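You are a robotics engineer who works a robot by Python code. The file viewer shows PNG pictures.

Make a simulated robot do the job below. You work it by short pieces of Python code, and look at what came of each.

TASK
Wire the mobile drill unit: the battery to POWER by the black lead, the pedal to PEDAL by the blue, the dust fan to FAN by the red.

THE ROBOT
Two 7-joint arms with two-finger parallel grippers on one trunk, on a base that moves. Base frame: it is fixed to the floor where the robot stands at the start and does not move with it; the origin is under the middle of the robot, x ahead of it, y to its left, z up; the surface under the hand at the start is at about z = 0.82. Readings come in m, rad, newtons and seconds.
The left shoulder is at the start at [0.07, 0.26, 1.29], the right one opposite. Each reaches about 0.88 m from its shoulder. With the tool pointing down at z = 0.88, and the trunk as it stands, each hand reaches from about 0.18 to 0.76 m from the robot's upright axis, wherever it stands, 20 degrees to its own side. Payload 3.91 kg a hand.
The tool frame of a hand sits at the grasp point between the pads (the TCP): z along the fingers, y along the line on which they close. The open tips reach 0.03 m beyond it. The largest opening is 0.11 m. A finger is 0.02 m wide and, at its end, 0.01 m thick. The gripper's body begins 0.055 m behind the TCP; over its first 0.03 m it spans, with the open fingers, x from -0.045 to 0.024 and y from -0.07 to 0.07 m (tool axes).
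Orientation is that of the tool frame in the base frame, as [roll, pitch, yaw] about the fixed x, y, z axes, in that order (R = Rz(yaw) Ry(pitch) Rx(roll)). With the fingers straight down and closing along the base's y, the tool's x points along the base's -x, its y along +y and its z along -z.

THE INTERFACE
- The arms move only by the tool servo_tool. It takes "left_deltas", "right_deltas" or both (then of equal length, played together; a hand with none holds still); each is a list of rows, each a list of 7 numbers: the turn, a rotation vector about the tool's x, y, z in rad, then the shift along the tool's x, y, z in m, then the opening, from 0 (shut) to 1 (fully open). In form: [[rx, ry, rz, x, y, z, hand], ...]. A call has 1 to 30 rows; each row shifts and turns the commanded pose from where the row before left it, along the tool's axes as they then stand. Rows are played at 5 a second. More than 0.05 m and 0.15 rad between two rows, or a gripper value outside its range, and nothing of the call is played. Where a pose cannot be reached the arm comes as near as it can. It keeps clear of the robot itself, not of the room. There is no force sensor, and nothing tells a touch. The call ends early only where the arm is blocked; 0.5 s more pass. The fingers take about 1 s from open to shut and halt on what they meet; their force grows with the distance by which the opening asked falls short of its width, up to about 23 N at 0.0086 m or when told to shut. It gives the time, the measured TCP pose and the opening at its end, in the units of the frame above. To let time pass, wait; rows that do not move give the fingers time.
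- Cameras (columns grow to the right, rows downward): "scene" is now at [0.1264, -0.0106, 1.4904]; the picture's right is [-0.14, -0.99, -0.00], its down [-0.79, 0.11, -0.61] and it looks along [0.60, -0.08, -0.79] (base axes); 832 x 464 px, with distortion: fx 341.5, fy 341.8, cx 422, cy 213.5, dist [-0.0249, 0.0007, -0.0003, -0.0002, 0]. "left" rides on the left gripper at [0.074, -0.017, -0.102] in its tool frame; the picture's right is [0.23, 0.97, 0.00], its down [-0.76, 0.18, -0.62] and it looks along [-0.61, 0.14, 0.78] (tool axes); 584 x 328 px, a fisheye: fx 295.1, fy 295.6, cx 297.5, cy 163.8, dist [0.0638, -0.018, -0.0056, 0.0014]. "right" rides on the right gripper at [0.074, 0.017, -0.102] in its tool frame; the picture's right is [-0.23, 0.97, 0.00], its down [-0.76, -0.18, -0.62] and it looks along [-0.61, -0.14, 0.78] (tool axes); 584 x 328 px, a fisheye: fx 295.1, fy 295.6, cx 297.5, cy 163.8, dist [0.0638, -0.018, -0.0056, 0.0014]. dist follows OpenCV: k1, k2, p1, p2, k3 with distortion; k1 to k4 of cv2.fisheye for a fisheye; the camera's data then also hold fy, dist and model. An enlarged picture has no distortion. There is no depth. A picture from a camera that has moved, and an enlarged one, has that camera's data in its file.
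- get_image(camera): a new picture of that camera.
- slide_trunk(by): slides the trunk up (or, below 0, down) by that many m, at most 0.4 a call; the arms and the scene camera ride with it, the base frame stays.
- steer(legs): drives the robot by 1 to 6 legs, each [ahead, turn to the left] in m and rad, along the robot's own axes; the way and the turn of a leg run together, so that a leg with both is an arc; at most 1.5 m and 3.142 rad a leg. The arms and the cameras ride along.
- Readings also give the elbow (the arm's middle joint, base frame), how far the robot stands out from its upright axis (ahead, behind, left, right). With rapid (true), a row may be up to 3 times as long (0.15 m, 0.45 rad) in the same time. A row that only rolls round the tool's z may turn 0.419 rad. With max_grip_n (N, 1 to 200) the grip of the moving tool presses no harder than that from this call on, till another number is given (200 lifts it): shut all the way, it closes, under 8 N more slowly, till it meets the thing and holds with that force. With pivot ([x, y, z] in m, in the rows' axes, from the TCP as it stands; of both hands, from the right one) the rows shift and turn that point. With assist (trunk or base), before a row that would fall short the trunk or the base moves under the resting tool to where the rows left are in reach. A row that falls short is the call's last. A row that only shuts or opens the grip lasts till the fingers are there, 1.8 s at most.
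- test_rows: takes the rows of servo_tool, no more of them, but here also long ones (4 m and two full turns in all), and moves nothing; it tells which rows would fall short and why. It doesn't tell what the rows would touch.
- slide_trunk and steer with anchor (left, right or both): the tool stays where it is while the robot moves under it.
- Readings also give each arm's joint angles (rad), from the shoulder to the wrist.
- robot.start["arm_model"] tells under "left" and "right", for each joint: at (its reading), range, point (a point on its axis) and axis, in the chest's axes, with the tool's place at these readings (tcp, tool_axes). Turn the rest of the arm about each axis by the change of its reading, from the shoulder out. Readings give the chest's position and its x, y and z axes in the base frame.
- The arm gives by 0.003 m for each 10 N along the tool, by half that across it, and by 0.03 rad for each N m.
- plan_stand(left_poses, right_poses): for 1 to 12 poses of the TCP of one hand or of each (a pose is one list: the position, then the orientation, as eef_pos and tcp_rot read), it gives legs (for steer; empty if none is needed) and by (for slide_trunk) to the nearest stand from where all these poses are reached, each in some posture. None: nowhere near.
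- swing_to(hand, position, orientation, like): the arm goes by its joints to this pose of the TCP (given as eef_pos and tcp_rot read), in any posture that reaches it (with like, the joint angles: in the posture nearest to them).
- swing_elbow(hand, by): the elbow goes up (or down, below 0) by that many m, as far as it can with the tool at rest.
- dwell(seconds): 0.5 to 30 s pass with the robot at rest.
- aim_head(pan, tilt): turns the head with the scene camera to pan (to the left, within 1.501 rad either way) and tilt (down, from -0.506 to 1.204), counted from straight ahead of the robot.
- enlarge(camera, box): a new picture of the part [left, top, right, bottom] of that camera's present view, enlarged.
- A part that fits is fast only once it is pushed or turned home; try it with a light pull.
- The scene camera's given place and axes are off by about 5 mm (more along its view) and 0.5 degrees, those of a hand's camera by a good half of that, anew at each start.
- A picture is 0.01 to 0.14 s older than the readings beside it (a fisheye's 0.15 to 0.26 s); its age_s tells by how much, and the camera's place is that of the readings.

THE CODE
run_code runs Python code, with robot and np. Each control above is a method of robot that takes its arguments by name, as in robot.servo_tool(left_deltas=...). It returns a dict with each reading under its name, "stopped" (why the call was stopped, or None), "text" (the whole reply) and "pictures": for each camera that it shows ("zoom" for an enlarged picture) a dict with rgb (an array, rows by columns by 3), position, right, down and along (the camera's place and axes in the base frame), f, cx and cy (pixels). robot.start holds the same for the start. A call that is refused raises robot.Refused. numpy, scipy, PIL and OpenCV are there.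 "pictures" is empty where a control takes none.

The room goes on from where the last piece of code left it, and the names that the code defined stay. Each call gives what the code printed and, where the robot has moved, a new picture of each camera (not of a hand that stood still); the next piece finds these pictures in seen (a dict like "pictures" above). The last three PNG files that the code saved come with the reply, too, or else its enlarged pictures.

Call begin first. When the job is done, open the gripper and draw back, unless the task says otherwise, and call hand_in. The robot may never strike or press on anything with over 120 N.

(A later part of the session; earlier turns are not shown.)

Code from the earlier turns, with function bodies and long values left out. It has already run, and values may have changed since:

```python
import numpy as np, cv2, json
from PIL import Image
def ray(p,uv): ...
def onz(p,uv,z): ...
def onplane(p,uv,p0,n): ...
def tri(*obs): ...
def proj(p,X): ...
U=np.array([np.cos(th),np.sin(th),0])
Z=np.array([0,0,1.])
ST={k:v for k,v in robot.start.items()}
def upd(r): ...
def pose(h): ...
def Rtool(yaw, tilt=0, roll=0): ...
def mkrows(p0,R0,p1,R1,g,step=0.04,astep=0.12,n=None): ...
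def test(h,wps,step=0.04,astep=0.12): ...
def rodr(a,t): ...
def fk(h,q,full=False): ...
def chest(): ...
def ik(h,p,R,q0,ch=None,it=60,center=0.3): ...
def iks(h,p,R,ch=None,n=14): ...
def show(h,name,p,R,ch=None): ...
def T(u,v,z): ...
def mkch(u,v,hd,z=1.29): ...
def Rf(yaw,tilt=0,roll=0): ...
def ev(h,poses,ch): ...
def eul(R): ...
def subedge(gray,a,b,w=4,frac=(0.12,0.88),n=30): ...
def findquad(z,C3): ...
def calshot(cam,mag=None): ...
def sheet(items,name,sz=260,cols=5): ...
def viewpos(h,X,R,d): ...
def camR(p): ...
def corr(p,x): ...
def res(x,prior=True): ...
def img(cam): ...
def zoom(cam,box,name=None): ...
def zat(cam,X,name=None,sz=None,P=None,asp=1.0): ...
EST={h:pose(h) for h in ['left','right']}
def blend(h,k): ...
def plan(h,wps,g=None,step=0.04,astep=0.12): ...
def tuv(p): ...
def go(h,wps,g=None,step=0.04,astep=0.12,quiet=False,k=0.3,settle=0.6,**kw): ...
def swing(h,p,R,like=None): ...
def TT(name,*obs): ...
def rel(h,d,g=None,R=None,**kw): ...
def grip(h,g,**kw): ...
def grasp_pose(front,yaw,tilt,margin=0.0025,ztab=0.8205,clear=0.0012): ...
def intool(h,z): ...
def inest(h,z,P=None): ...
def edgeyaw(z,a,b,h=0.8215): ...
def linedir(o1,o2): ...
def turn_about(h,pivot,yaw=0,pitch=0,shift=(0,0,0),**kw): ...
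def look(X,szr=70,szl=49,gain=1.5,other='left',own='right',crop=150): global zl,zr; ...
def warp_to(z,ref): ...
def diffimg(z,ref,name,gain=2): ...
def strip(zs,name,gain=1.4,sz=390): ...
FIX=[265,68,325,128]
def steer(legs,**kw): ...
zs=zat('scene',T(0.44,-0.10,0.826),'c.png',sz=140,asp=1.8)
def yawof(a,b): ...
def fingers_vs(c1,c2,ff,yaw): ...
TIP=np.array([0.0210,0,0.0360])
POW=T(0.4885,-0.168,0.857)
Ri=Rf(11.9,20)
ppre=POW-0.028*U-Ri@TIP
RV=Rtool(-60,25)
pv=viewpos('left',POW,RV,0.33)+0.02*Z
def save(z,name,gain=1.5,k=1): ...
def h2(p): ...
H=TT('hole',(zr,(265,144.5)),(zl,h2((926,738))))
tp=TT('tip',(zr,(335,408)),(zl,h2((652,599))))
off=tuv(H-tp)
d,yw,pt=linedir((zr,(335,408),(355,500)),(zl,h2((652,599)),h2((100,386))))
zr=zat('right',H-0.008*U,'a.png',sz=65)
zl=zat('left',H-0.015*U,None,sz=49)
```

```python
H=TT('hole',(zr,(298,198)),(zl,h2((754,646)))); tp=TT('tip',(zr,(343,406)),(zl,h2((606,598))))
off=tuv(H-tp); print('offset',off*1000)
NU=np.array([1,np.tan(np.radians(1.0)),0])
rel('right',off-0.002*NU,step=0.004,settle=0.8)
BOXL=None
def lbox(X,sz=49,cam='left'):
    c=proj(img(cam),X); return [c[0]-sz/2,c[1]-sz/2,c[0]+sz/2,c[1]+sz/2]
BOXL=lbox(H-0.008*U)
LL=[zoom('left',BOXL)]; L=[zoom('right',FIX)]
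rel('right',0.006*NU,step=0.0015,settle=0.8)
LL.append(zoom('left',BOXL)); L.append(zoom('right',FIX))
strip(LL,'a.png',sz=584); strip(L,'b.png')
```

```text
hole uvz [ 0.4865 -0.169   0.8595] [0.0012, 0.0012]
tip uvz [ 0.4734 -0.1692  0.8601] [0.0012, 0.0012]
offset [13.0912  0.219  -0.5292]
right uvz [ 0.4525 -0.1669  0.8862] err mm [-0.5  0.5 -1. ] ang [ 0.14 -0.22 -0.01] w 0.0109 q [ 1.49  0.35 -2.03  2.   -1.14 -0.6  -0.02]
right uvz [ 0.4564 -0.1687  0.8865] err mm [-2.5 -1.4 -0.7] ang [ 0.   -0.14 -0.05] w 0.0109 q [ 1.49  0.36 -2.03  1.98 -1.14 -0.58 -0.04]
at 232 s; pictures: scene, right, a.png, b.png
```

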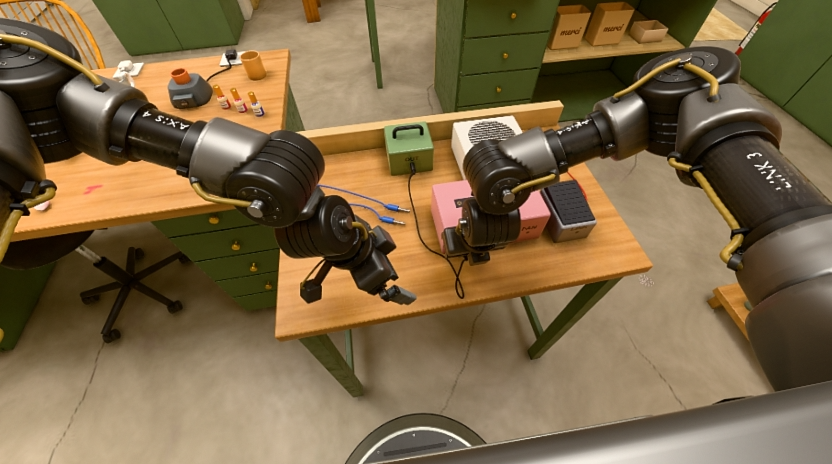

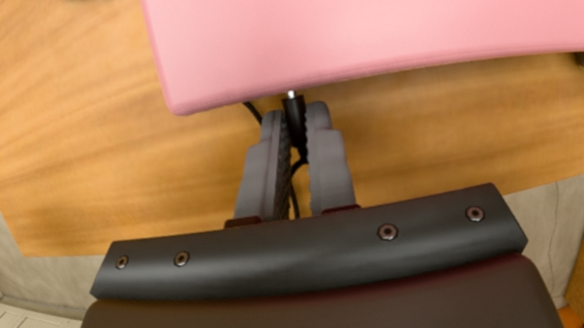

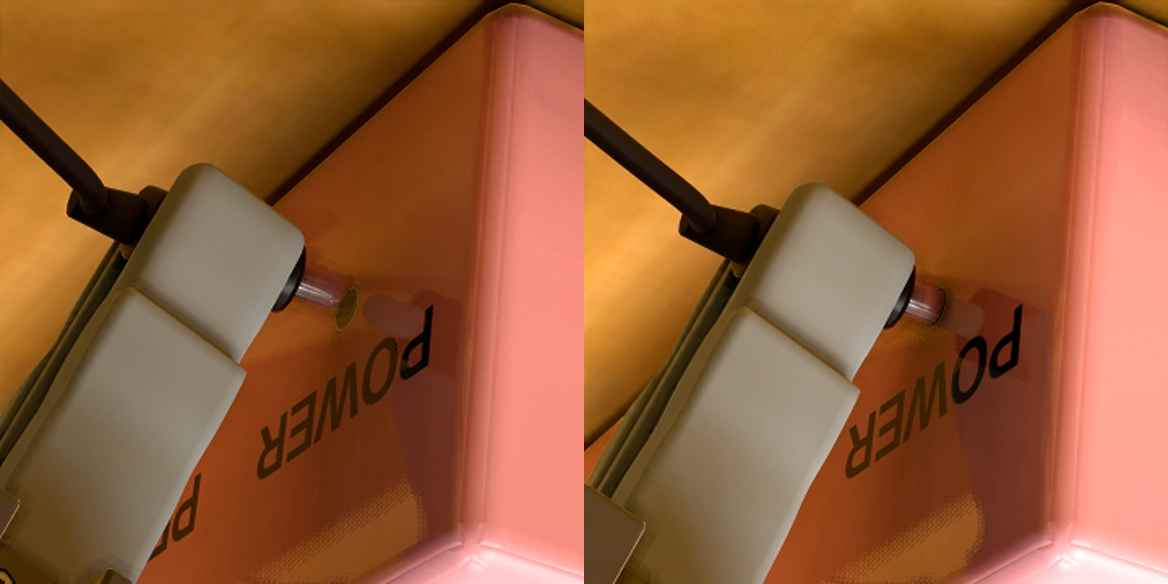

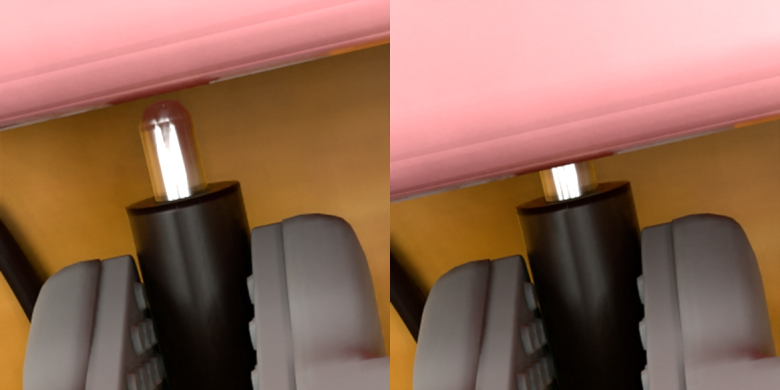

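```python
for i in range(2):
    rel('right',0.003*NU,step=0.001,settle=0.6)
    LL.append(zoom('left',BOXL)); L.append(zoom('right',FIX))
strip(LL[-2:],'a.png',sz=584); strip(L,'b.png'); diffimg(LL[-1],LL[0],'c.png')
```

```text
right uvz [ 0.4601 -0.1668  0.8875] err mm [-1.8  0.4  0.3] ang [-0.06  0.44 -0.03] w 0.0109 q [ 1.49  0.36 -2.02  1.97 -1.13 -0.57 -0.06]
right uvz [ 0.462  -0.1665  0.8863] err mm [-2.9  0.6 -0.9] ang [-0.03  0.32  0.09] w 0.0109 q [ 1.49  0.36 -2.02  1.96 -1.13 -0.56 -0.07]
at 236 s; pictures: scene, right, a.png, b.png, c.png
```

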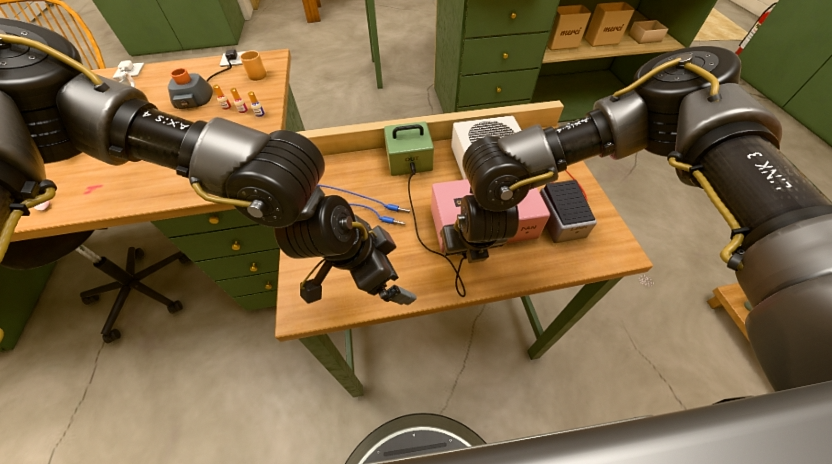

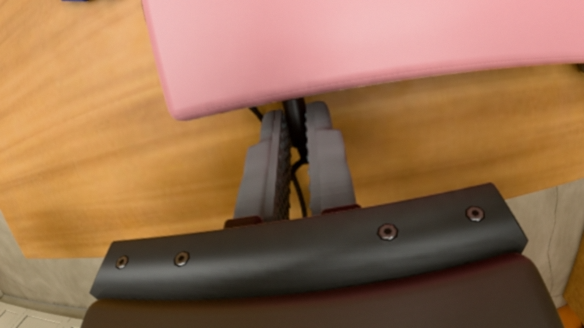

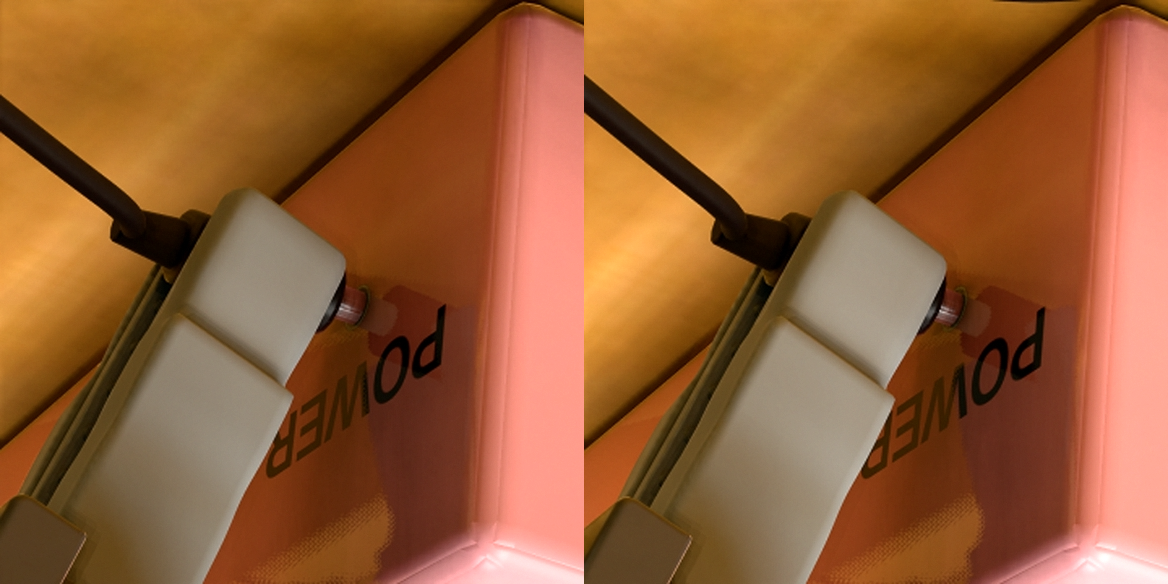

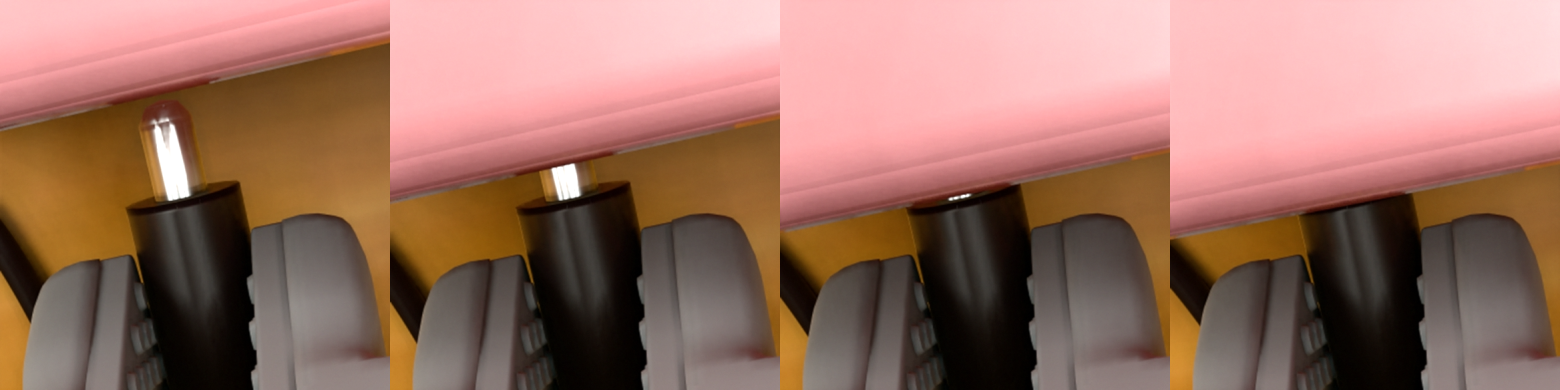

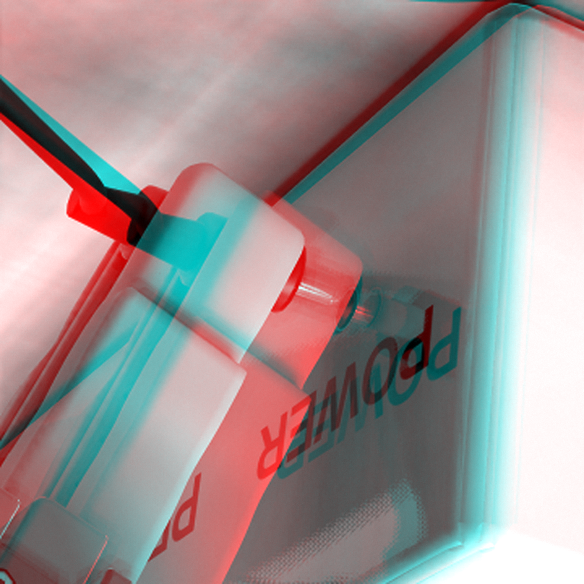

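```python
rel('right',-0.002*NU,step=0.001,settle=0.5)
RP=Rtool(-78,35)
def press_pose(pt,R):
    # pt: where the lowest corner of the fingertips is to be
    c=min([np.array([sx*0.01,0,0.03]) for sx in(-1,1)],key=lambda c:(R@c)[2]); return pt-R@c
pP=press_pose(T(0.580,-0.150,0.9135),RP); print(tuv(pP),ik('left',pP,RP,ST['left_joint angles']))
go('left',[(T(0.50,0.02,1.0),Rtool(-75,30)),(pP+T(0,0.06,0.05),RP),(pP+0.012*Z,RP)],g=0.2,step=0.025)
zl=zat('left',T(0.58,-0.15,0.915),'a.png',sz=150); zs=zat('scene',T(0.55,-0.15,0.93),'c.png',sz=140,asp=1.5)
```

```text
right uvz [ 0.4619 -0.1665  0.8862] err mm [-1.   0.7 -1. ] ang [0.11 0.18 0.24] w 0.0109 q [ 1.49  0.36 -2.02  1.97 -1.13 -0.57 -0.07]
[ 0.5798 -0.141   0.9438] (array([ 1.4356, -0.0531, -1.8034,  1.0229, -0.7407,  0.2383,  1.2178]), np.float64(7.187786275264714e-17), array([1.5315, 0.3483, 0.7622, 0.988 , 0.7254, 1.7688, 1.7842]))
left uvz [ 0.5826 -0.1414  0.9555] err mm [ 2.7 -0.4 -0.3] ang [-0.21 -0.17  0.13] w 0.0224 q [ 1.52 -0.06 -1.99  1.07 -0.57  0.31  1.38]
at 241 s; pictures: scene, left, a.png, c.png
```

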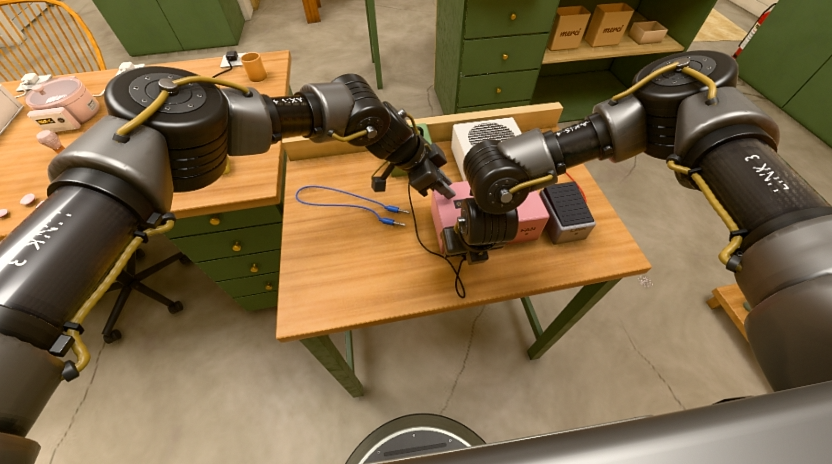

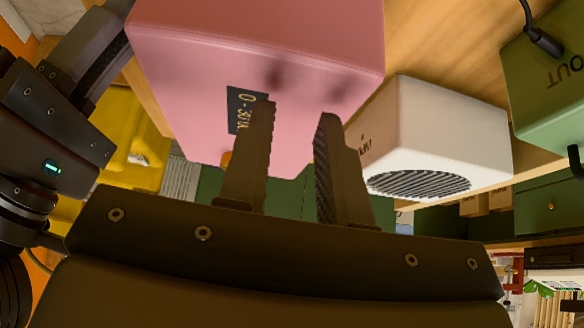

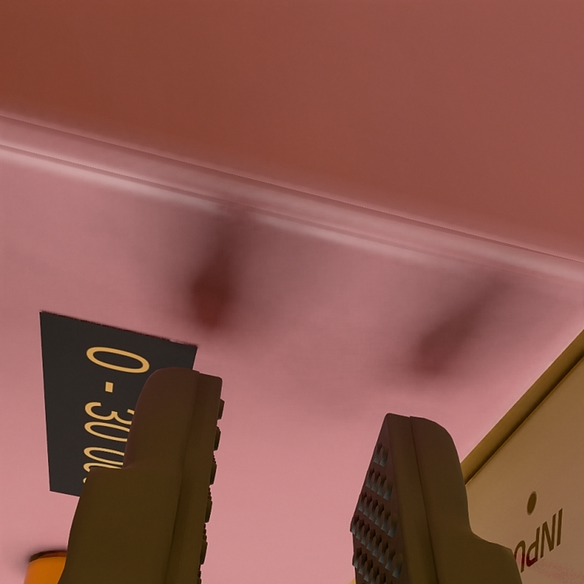

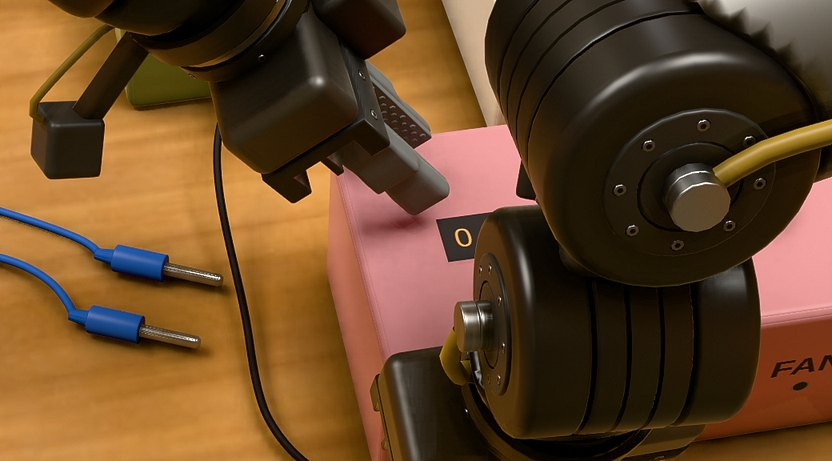

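```python
rel('left',(0.002,-0.005,-0.010),step=0.004)
rel('left',(0,0,-0.004),step=0.001)
rel('left',(0,0,-0.004),step=0.001)
L=[zoom('right',FIX)]; BOXP=[180,20,380,130]; P0=zoom('left',BOXP)
for i in range(4):
    rel('right',0.002*NU,step=0.001,settle=0.6); print('   left',tuv(pose('left')[0]))
    L.append(zoom('right',FIX))
strip(L,'a.png',sz=330); diffimg(zoom('left',BOXP),P0,'b.png')
```

```text
left uvz [ 0.5847 -0.1456  0.9453] err mm [ 2.1  0.5 -0.4] ang [-0.16 -0.03  0.02] w 0.0224 q [ 1.5  -0.09 -2.    1.02 -0.56  0.32  1.36]
left uvz [ 0.5846 -0.1454  0.9452] err mm [2.  0.7 3.5] ang [-0.38 -0.12  0.06] w 0.0221 q [ 1.49 -0.08 -1.99  1.02 -0.56  0.32  1.36]
left uvz [ 0.5845 -0.1453  0.9451] err mm [1.8 0.8 7.4] ang [-0.57 -0.3   0.27] w 0.0219 q [ 1.49 -0.08 -1.99  1.02 -0.56  0.32  1.35]
right uvz [ 0.4621 -0.1664  0.8864] err mm [-2.8  0.7 -0.8] ang [-0.12  0.42  0.07] w 0.0109 q [ 1.48  0.36 -2.02  1.95 -1.12 -0.57 -0.09]
   left [ 0.5845 -0.1453  0.9452]
right uvz [ 0.4622 -0.1665  0.8865] err mm [-4.7  0.6 -0.7] ang [-0.09  0.6   0.2 ] w 0.0109 q [ 1.48  0.36 -2.02  1.94 -1.11 -0.56 -0.09]
   left [ 0.5843 -0.1454  0.9452]
right uvz [ 0.4638 -0.1672  0.8862] err mm [-5.1 -0.1 -1. ] ang [-0.23  0.69  0.16] w 0.0109 q [ 1.48  0.36 -2.02  1.94 -1.12 -0.56 -0.09]
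   left [ 0.5842 -0.1454  0.9452]
right uvz [ 0.4657 -0.1671  0.8866] err mm [-5.3 -0.1 -0.6] ang [-0.23  0.69  0.16] w 0.0109 q [ 1.48  0.36 -2.02  1.93 -1.11 -0.56 -0.11]
   left [ 0.5848 -0.1454  0.9452]
at 251 s; pictures: scene, right, left, a.png, b.png
```

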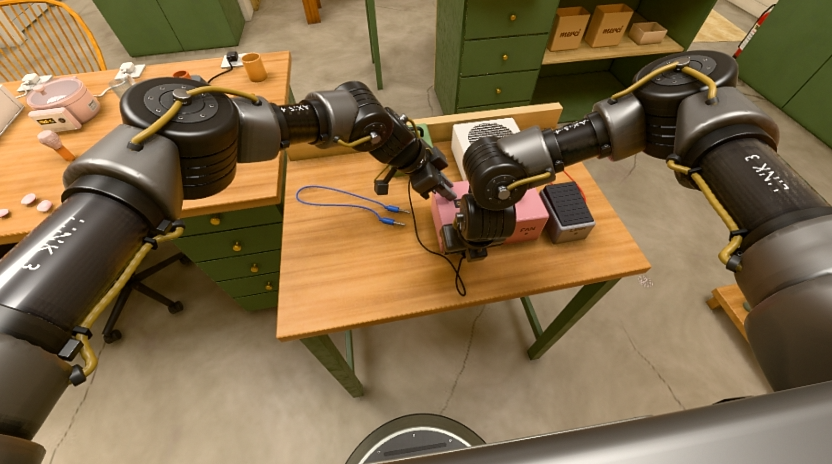

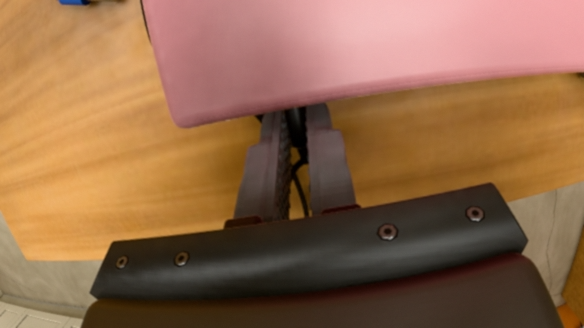

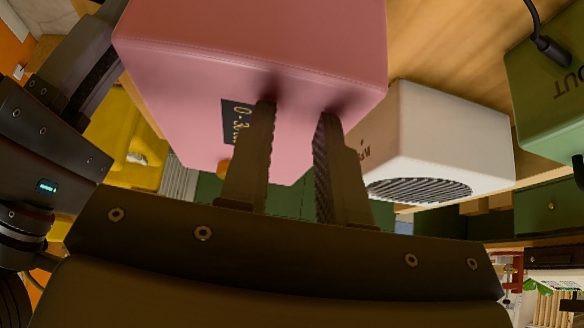

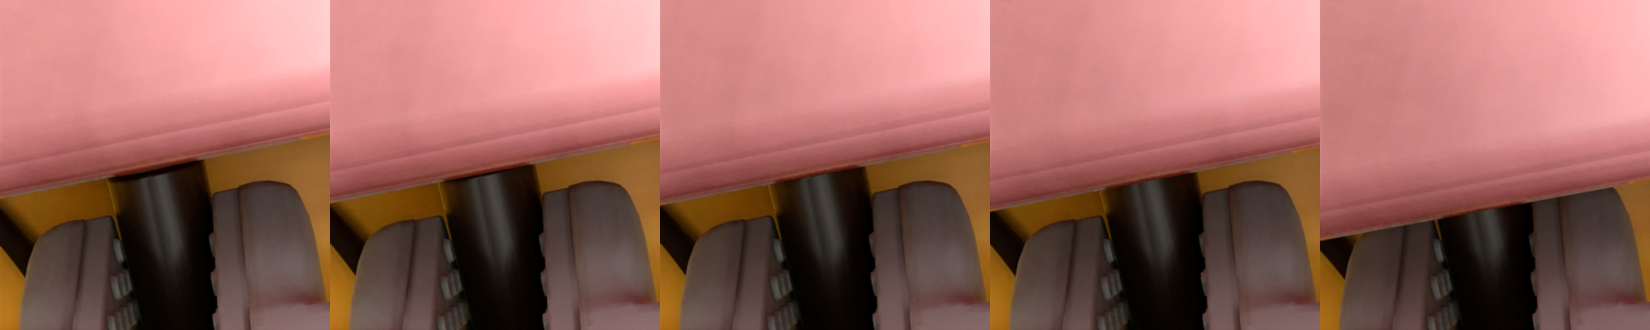

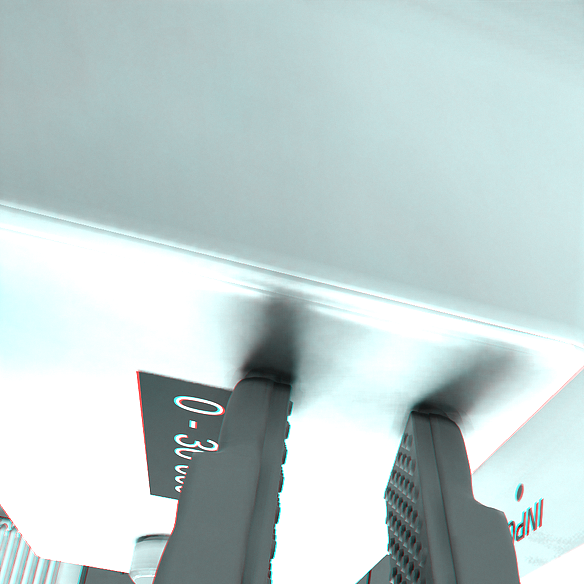

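```python
L=[L[-1]]
for i in range(3):
    rel('right',0.0015*NU,step=0.001,settle=0.6)
    L.append(zoom('right',FIX))
strip(L,'a.png',sz=330)
```

```text
right uvz [ 0.4664 -0.1656  0.8876] err mm [-6.1  1.4  0.4] ang [-0.12  0.72  0.2 ] w 0.0109 q [ 1.48  0.36 -2.02  1.93 -1.11 -0.55 -0.11]
right uvz [ 0.4678 -0.1667  0.8858] err mm [-6.2  0.3 -1.4] ang [-0.24  0.75  0.16] w 0.0109 q [ 1.48  0.36 -2.02  1.92 -1.11 -0.55 -0.12]
right uvz [ 0.469  -0.167   0.8883] err mm [-6.5 -0.1  1.1] ang [-0.24  0.75  0.16] w 0.0109 q [ 1.48  0.36 -2.02  1.92 -1.11 -0.55 -0.12]
at 255 s; pictures: scene, right, a.png
```

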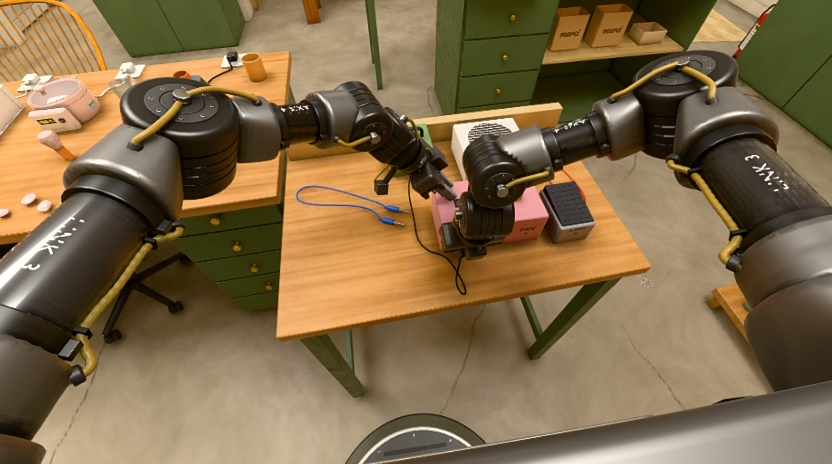

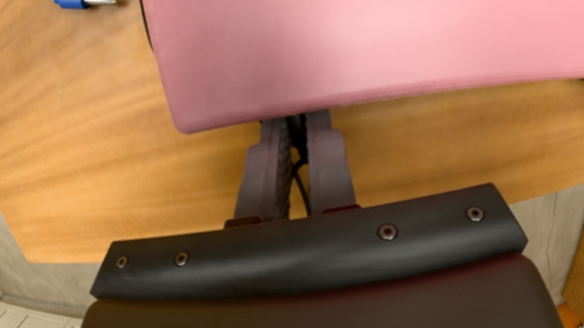

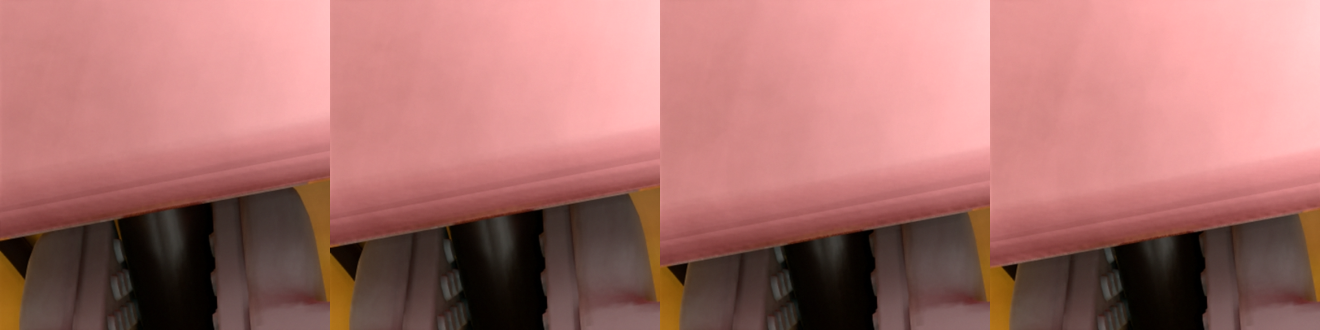

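```python
L=[L[-1]]
rel('right',0.0015*NU,step=0.001,settle=0.6); L.append(zoom('right',FIX))
rel('right',-0.007*NU,step=0.002,settle=0.6); L.append(zoom('right',FIX))
rel('right',-0.003*NU,step=0.001,settle=0.6); L.append(zoom('right',FIX))
rel('right',0.0035*NU,step=0.001,settle=0.6); L.append(zoom('right',FIX))
strip(L,'a.png',sz=330)
grip('right',0.28); blend('right',0.5)
rel('right',(-0.006,0,0.03),step=0.01)
rel('right',(-0.02,-0.06,0.10),step=0.025,k=0.3)
rel('left',(0,0,0.012),step=0.003); rel('left',(0,0.03,0.04),step=0.02,k=0.5)
RV=Rtool(-82,30); X=T(0.493,-0.168,0.858)
go('left',[(viewpos('left',X,RV,0.32)+0.03*Z,RV)],g=1.0)
zl=zat('left',X,None,sz=60); save(zl,'b.png')
```

```text
right uvz [ 0.4691 -0.167   0.8883] err mm [-7.9 -0.1  1.1] ang [-0.25  0.8  -0.07] w 0.0109 q [ 1.48  0.36 -2.02  1.91 -1.11 -0.54 -0.12]
right uvz [ 0.4686 -0.1673  0.8879] err mm [-1.4 -0.2  0.7] ang [0.2  0.02 0.26] w 0.0109 q [ 1.48  0.36 -2.02  1.93 -1.1  -0.57 -0.11]
right uvz [ 0.4675 -0.1667  0.886 ] err mm [ 0.5  0.4 -1.2] ang [ 0.15 -0.52 -0.03] w 0.0109 q [ 1.48  0.36 -2.02  1.94 -1.11 -0.58 -0.1 ]
right uvz [ 0.4676 -0.1667  0.8862] err mm [-2.9  0.4 -1. ] ang [-0.12 -0.1  -0.03] w 0.0109 q [ 1.48  0.36 -2.02  1.93 -1.11 -0.57 -0.1 ]
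right width 0.0308
right uvz [ 0.4627 -0.1679  0.9171] err mm [-1.1 -1.  -0.4] ang [-0.06 -0.05 -0.01] w 0.0308 q [ 1.54  0.37 -1.99  2.01 -1.18 -0.53 -0.02]
right uvz [ 0.4431 -0.2304  1.0185] err mm [-0.7 -3.4  1. ] ang [-0.06 -0.05 -0.01] w 0.0308 q [ 1.82  0.55 -2.01  2.28 -1.22 -0.36  0.06]
left uvz [ 0.5835 -0.1458  0.9491] err mm [ 0.9  0.3 -0.6] ang [ 0.    0.01 -0.09] w 0.0222 q [ 1.5  -0.08 -1.98  1.04 -0.58  0.32  1.36]
left uvz [ 0.5827 -0.1153  0.9895] err mm [ 0.1  0.8 -0.2] ang [ 0.    0.01 -0.09] w 0.0222 q [ 1.58  0.02 -1.96  1.2  -0.59  0.3   1.4 ]
left uvz [0.4716 0.0101 0.9556] err mm [-2.3 -1.4 -0.7] ang [ 0.1  -0.07  0.02] w 0.1098 q [ 1.57  0.35 -2.03  1.8  -0.6  -0.01  1.38]
at 273 s; pictures: scene, right, left, a.png, b.png
```

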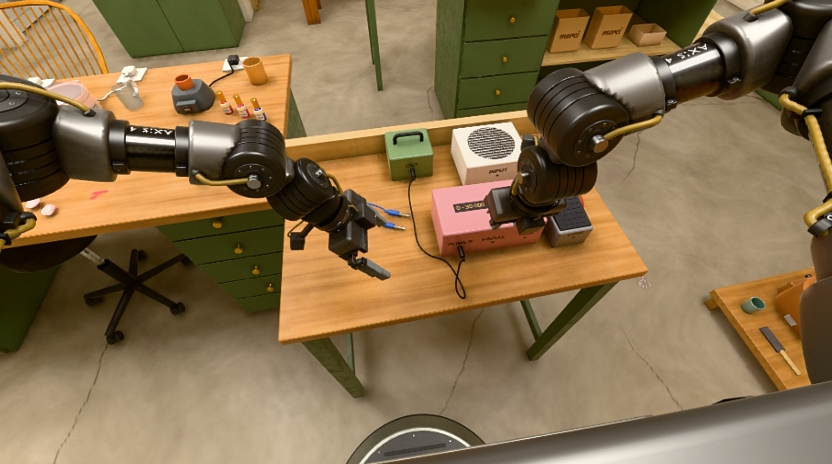

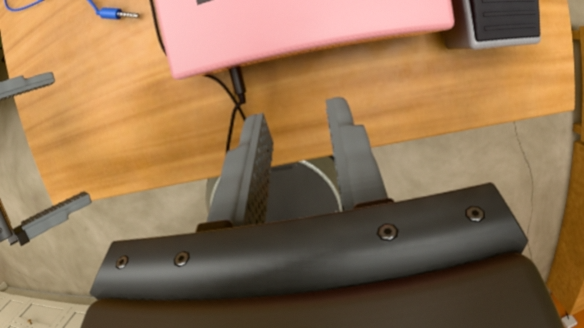

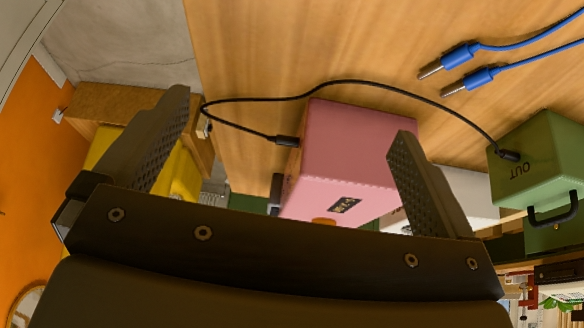

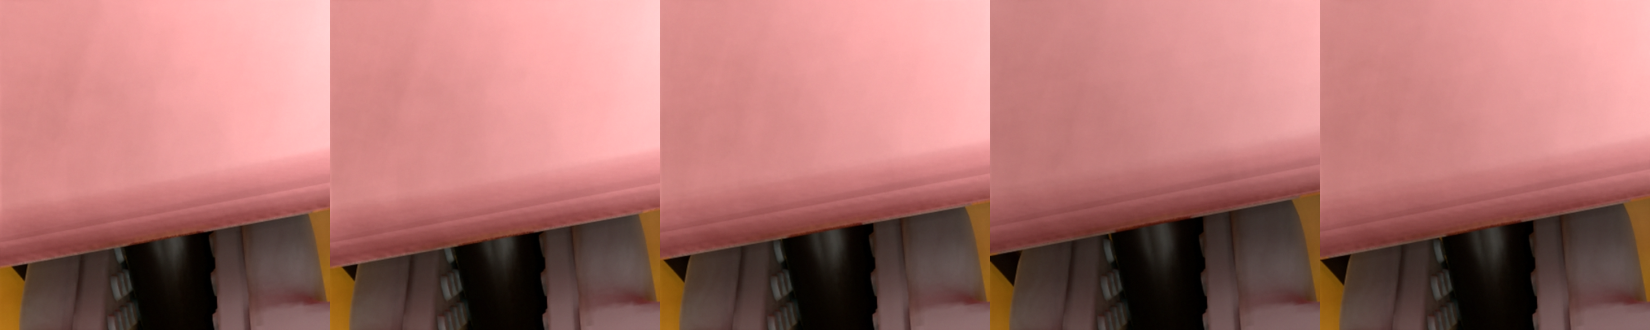

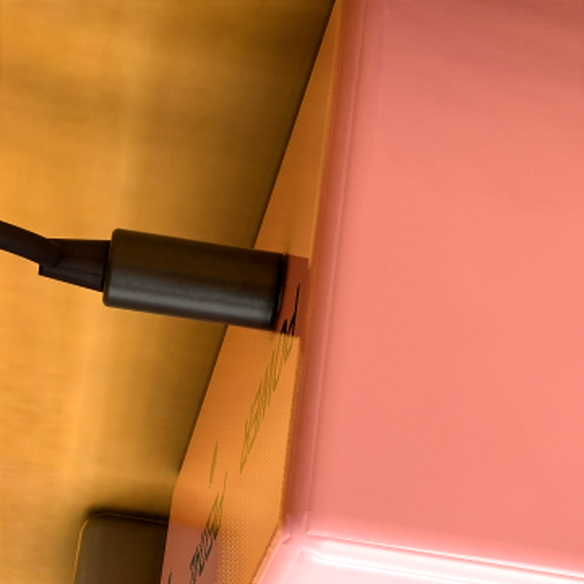

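```python
zl=zat('left',T(0.735,-0.099,0.858),None,sz=49); save(zl,'a.png',gain=2)
q0={'right':[1.32,0.6,-1.8,1.5,-0.9,-0.3,-1.0],'left':[1.32,0.3,-1.9,1.3,-0.7,0.1,1.0]}
def ev(h,poses,ch):
    out=[]
    for p,R in poses:
        best=None
        for q7 in [-2.3,-0.5,1.0,2.3]:
            q,e,m=ik(h,p,R,q0[h][:6]+[q7],ch,it=35)
            if e<1e-3 and (best is None or m.min()>best[1].min()): best=(q,m)
        out.append('%5.2f(j%d q7 %4.1f)'%(best[1].min(),best[1].argmin()+1,best[0][6]) if best else '  --             ')
    return ' '.join(out)
print('right: pick2 pick1 PEDAL LINK | left: pressunit hookpedal viewPEDAL viewLINK')
PED=T(0.491,-0.242,0.86); LNK=T(0.477,-0.43,0.857)
for u,v,hd in [(-0.01,0,9),(0.05,0,9),(0.1,0,9),(0.1,0,25),(0.1,0,40),(0.05,0,-10),(0.1,0,-10),(0.05,0,-25),(0.1,0,-25),(0.1,-0.06,-25),(0,-0.26,9)]:
    ch=mkch(u,v,hd)
    a=ev('right',[(T(.60,-.02,.853),Rf(-105,20)),(T(.64,-.02,.853),Rf(-105,20)),(T(.425,-.242,.886),Rf(11,20)),(T(.41,-.43,.886),Rf(11,20))],ch)
    b=ev('left',[(T(.585,-.19,.945),Rtool(-78,35)),(T(.62,-.41,.90),Rtool(-78,35)),(viewpos('left',PED,Rtool(-60,25),0.33)+0.02*Z,Rtool(-60,25)),(viewpos('left',LNK,Rtool(-65,25),0.38)+0.03*Z,Rtool(-65,25))],ch)
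    print('%5.2f %5.2f %3d'%(u,v,hd),a,'|',b)
```

```text
right: pick2 pick1 PEDAL LINK | left: pressunit hookpedal viewPEDAL viewLINK
-0.01  0.00   9   --                --               0.37(j4 q7 -0.1)  0.46(j4 q7 -1.0) |  0.18(j2 q7  1.3)   --               0.46(j2 q7  2.1)  0.12(j2 q7  2.1)
 0.05  0.00   9   --                --               0.19(j4 q7  0.2)  0.30(j4 q7 -1.0) |  0.29(j2 q7  1.2)   --               0.38(j2 q7  2.4)  0.06(j2 q7  2.3)
 0.10  0.00   9   --                --               0.05(j4 q7  0.6)  0.19(j4 q7 -1.0) |  0.34(j2 q7  1.3)   --               0.26(j2 q7  2.6)   --             
 0.10  0.00  25  0.26(j5 q7  2.0)  0.23(j5 q7  1.9)   --               0.13(j4 q7 -1.4) |   --                --               0.12(j2 q7  2.3)   --             
 0.10  0.00  40  0.29(j5 q7  2.2)  0.27(j5 q7  2.1)   --               0.17(j4 q7 -1.7) |   --                --                --                --             
 0.05  0.00 -10   --                --               0.41(j5 q7 -0.2)  0.53(j4 q7 -0.9) |  0.75(j3 q7  1.5)   --               0.12(j4 q7  2.8)  0.31(j2 q7  2.7)
 0.10  0.00 -10   --                --               0.31(j4 q7 -0.0)  0.39(j4 q7 -0.9) |  0.75(j4 q7  1.6)   --                --               0.15(j7 q7  2.9)
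 0.05  0.00 -25   --                --               0.42(j2 q7 -0.5)  0.60(j5 q7 -1.0) |  0.63(j4 q7  1.6)  0.50(j2 q7  1.4)   --               0.03(j7 q7  3.0)
 0.10  0.00 -25   --                --               0.41(j5 q7 -0.3)  0.59(j5 q7 -1.0) |  0.49(j4 q7  1.7)  0.52(j2 q7  1.5)   --                --             
 0.10 -0.06 -25   --                --               0.26(j2 q7 -0.2)  0.53(j5 q7 -0.8) |  0.36(j4 q7  1.6)  0.70(j2 q7  1.5)   --                --             
 0.00 -0.26   9   --                --               0.18(j2 q7  0.4)  0.33(j5 q7  0.3) |  0.71(j5 q7  1.1)  0.19(j2 q7  1.2)  0.18(j4 q7  1.7)  0.21(j4 q7  2.1)
at 273 s; pictures: a.png
```

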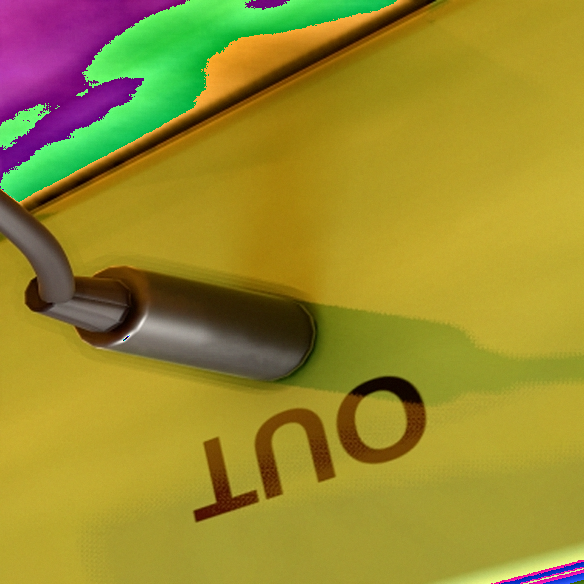

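```python
def save(z,name,gain=1.5,k=1): Image.fromarray(cv2.resize(np.clip(z['rgb']*float(gain),0,255).astype(np.uint8),None,fx=k,fy=k,interpolation=cv2.INTER_CUBIC)).save(name)
go('left',[(T(0.44,0.25,1.08),Rtool(-90,25))])
steer([[0.11,0],[0,0.36]])
r=upd(robot.aim_head(pan=-0.40,tilt=0.95))
zs=zat('scene',T(0.62,-0.02,0.826),'c.png',sz=140,asp=1.8)
```

```text
left uvz [0.4413 0.2499 1.0794] err mm [ 1.3 -0.1 -0.6] ang [ 0.02  0.08 -0.03] w 0.1098 q [ 2.    0.93 -2.12  2.09 -0.9   0.36  1.04]
base [0.0921, 0.0163, 0.51] [ 0.0952 -0.0021  1.2971]
at 281 s; pictures: scene, right, left, c.png
```

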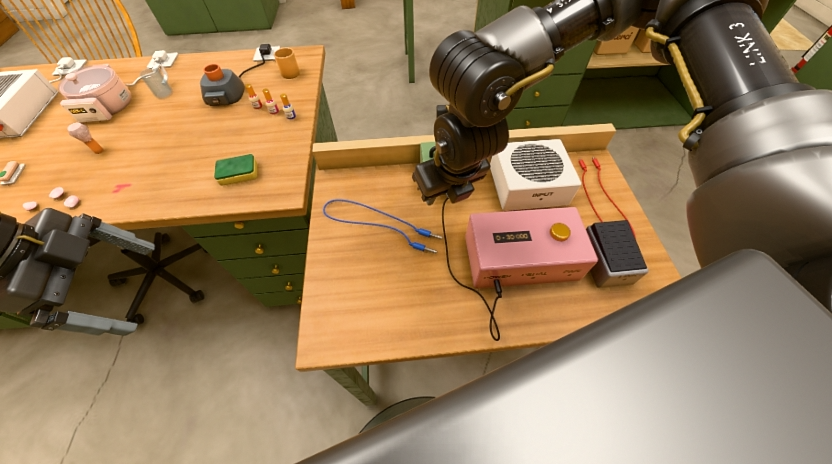

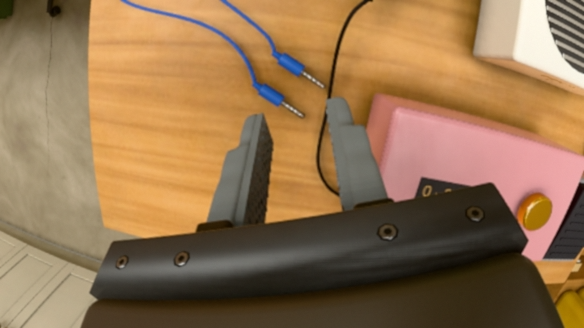

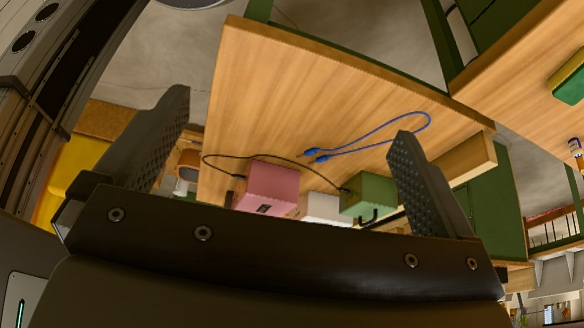

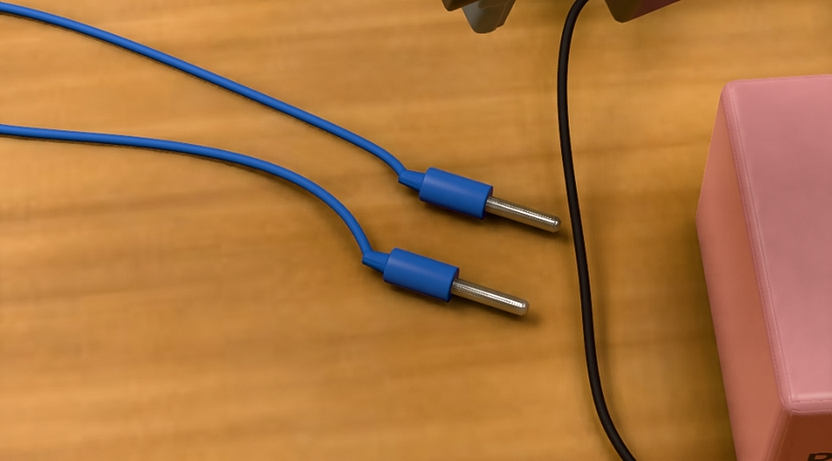

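```python
ZB=0.8278
f=onz(zs,(453,284),ZB); b=onz(zs,(388,265),ZB); t=onz(zs,(528,309),ZB); yaw=yawof(t,b); print(tuv(f),tuv(b),tuv(t),yaw)
pg,Rg=grasp_pose(f,yaw,20,margin=0.005)
print(ik('right',pg,Rg,[1.4,0.3,-2,1.3,-1,-0.3,2.0]),ik('right',pg+0.1*Z,Rg,[1.4,0.3,-2,1.3,-1,-0.3,2.0]))
test('right',[(pg+0.15*Z,Rf(-40,20)),(pg+0.11*Z,Rg),(pg,Rg)])
```

```text
[ 0.5935 -0.0317  0.8278] [ 0.6037 -0.008   0.8278] [ 0.5806 -0.0585  0.8278] -103.71300147420227
(array([ 1.4924,  0.0661, -2.2403,  1.3551, -1.2046,  0.2229,  2.0399]), np.float64(2.1884995537238204e-16), array([1.4747, 0.4676, 0.3253, 1.1582, 0.2614, 1.7842, 0.9621])) (array([ 1.7426,  0.0922, -2.259 ,  1.5862, -1.1887,  0.3679,  2.1595]), np.float64(2.3325724814743513e-16), array([1.2244, 0.4936, 0.3067, 0.9271, 0.2774, 1.6392, 0.8424]))
24 every row is in reach
at 281 s; pictures: scene
```

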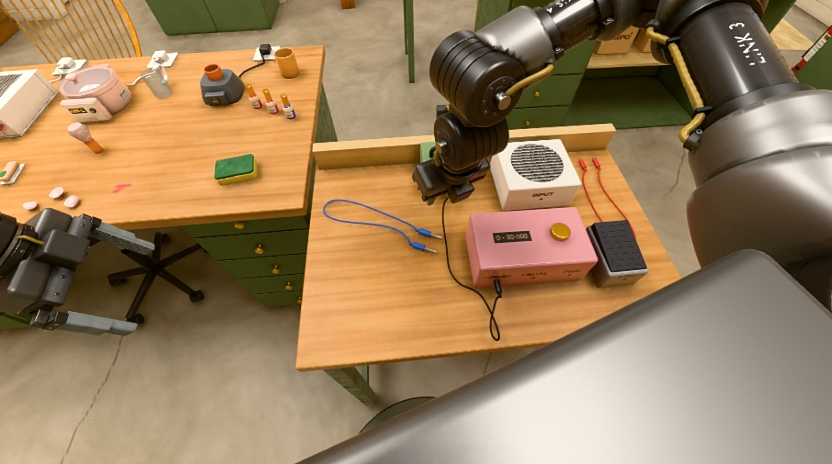

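```python
go('right',[(pg+0.15*Z,Rf(-40,20)),(pg+0.11*Z,Rg)],g=0.28)
go('right',[(pg+0.02*Z,Rg)],step=0.02)
zr=zat('right',f,'a.png',sz=130); zs=zat('scene',f+0.01*Z,'c.png',sz=80,asp=1.5)
```

```text
right uvz [ 0.6025 -0.009   0.9633] err mm [-1.3  0.3  0.5] ang [-0.07 -0.07  0.15] w 0.0308 q [ 1.72  0.12 -2.16  1.59 -1.29  0.34  2.14]
right uvz [ 0.6036 -0.0091  0.8737] err mm [-0.2  0.2  0.9] ang [-0.07 -0.07  0.15] w 0.0308 q [ 1.56  0.06 -2.27  1.42 -1.18  0.26  2.08]
at 289 s; pictures: scene, right, a.png, c.png
```

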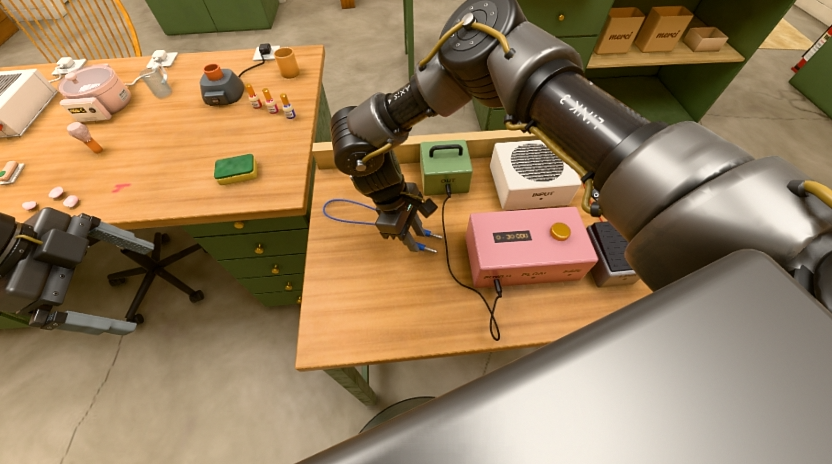

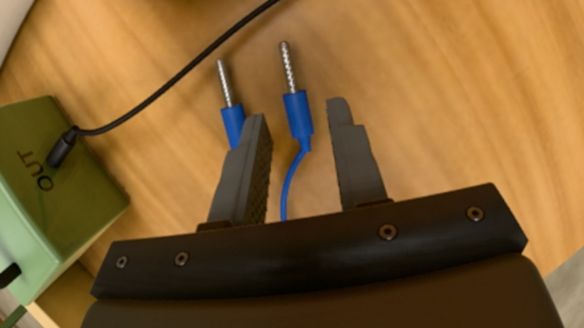

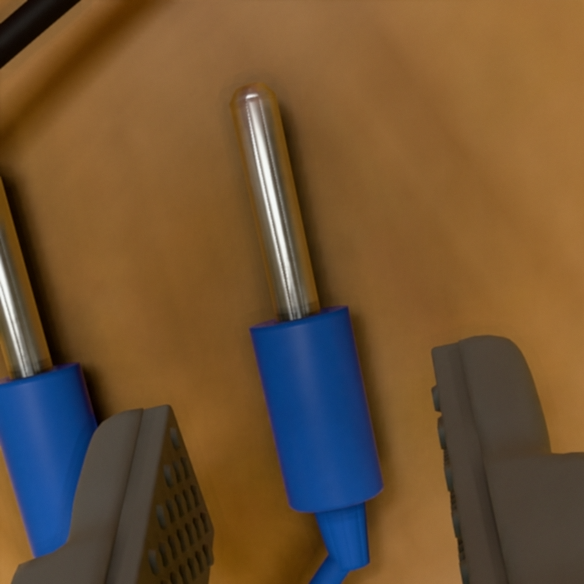

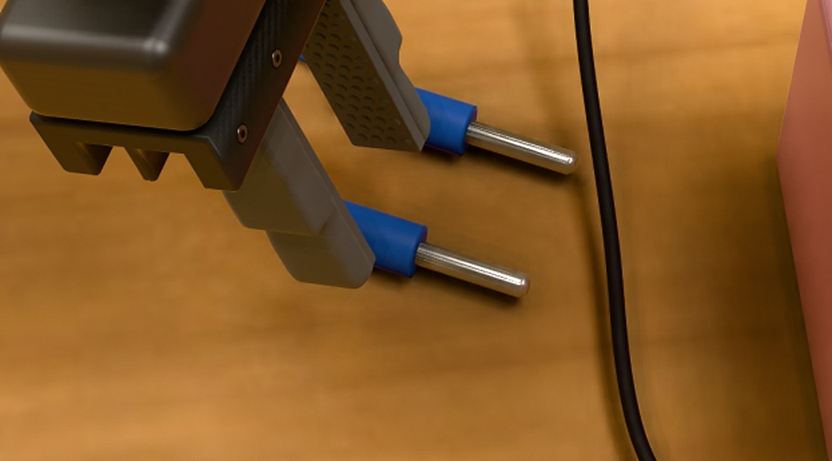

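```python
c1=TT('c1',(zr,(169,405)),(zs,(421,151))); c2=TT('c2',(zr,(431,349)),(zs,(375,260))); ff=TT('front',(zr,(299,317)),(zs,(419,252))); tt=TT('tip',(zr,(251,86)),(zs,(527,286)))
m,dd,ss=fingers_vs(c1,c2,ff,yaw); print(yawof(tt,ff),np.linalg.norm(tt-ff))
ze=inest('right',zr); f1=onz(ze,(299,317),ZB); t1=onz(ze,(251,86),ZB); b1=onz(ze,(336,499),ZB); print(tuv(f1),yawof(t1,b1),np.linalg.norm(f1-b1),'dia',np.hypot(348-250,327-307)/zr['f']*((f1-ze['position'])@ze['along']))
p,R=EST['right']; print(tuv(p+R@np.array([0.0097,0,0.029])))
```

```text
c1 uvz [ 0.609  -0.0327  0.8508] [0.001, 0.001]
c2 uvz [ 0.5803 -0.0191  0.8484] [0.0008, 0.0008]
front uvz [ 0.5934 -0.031   0.8275] [0.0008, 0.0008]
tip uvz [ 0.5813 -0.0574  0.8271] [0.0007, 0.0007]
corner mid rel. to plug front mm: along -5.2 side -1.0 z 22.1
-103.6736136373211 0.029025536288856586
[ 0.5943 -0.0317  0.8278] -104.3264931997086 0.02540926712257826 dia 0.013418116615659465
[ 0.5958 -0.0265  0.8491]
at 289 s; pictures: none, as the robot has not moved
```

```python
p,R=EST['right']
go('right',[(p-0.012*Z+0.0008*ss+0.001*dd,R),(p-0.0208*Z+0.0008*ss+0.001*dd,R)],step=0.004,k=0)
z0=zoom('right',[225,20,355,150])
grip('right',0.0)
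z1=zoom('right',[225,20,355,150])
rel('right',(0,0,0.03),step=0.008)
z2=zoom('right',[225,20,355,150]); strip([z0,z1,z2],'a.png',sz=500)
```

```text
right uvz [ 0.6021 -0.0096  0.8537] err mm [-1.9  0.9  1.4] ang [-0.05 -0.05  0.11] w 0.0308 q [ 1.51  0.05 -2.28  1.37 -1.17  0.25  2.07]
right width 0.0126
right uvz [ 0.6038 -0.0104  0.8834] err mm [-0.3  0.   1.1] ang [-0.09  0.02  0.15] w 0.0126 q [ 1.57  0.08 -2.24  1.44 -1.21  0.26  2.09]
at 295 s; pictures: scene, right, a.png
```

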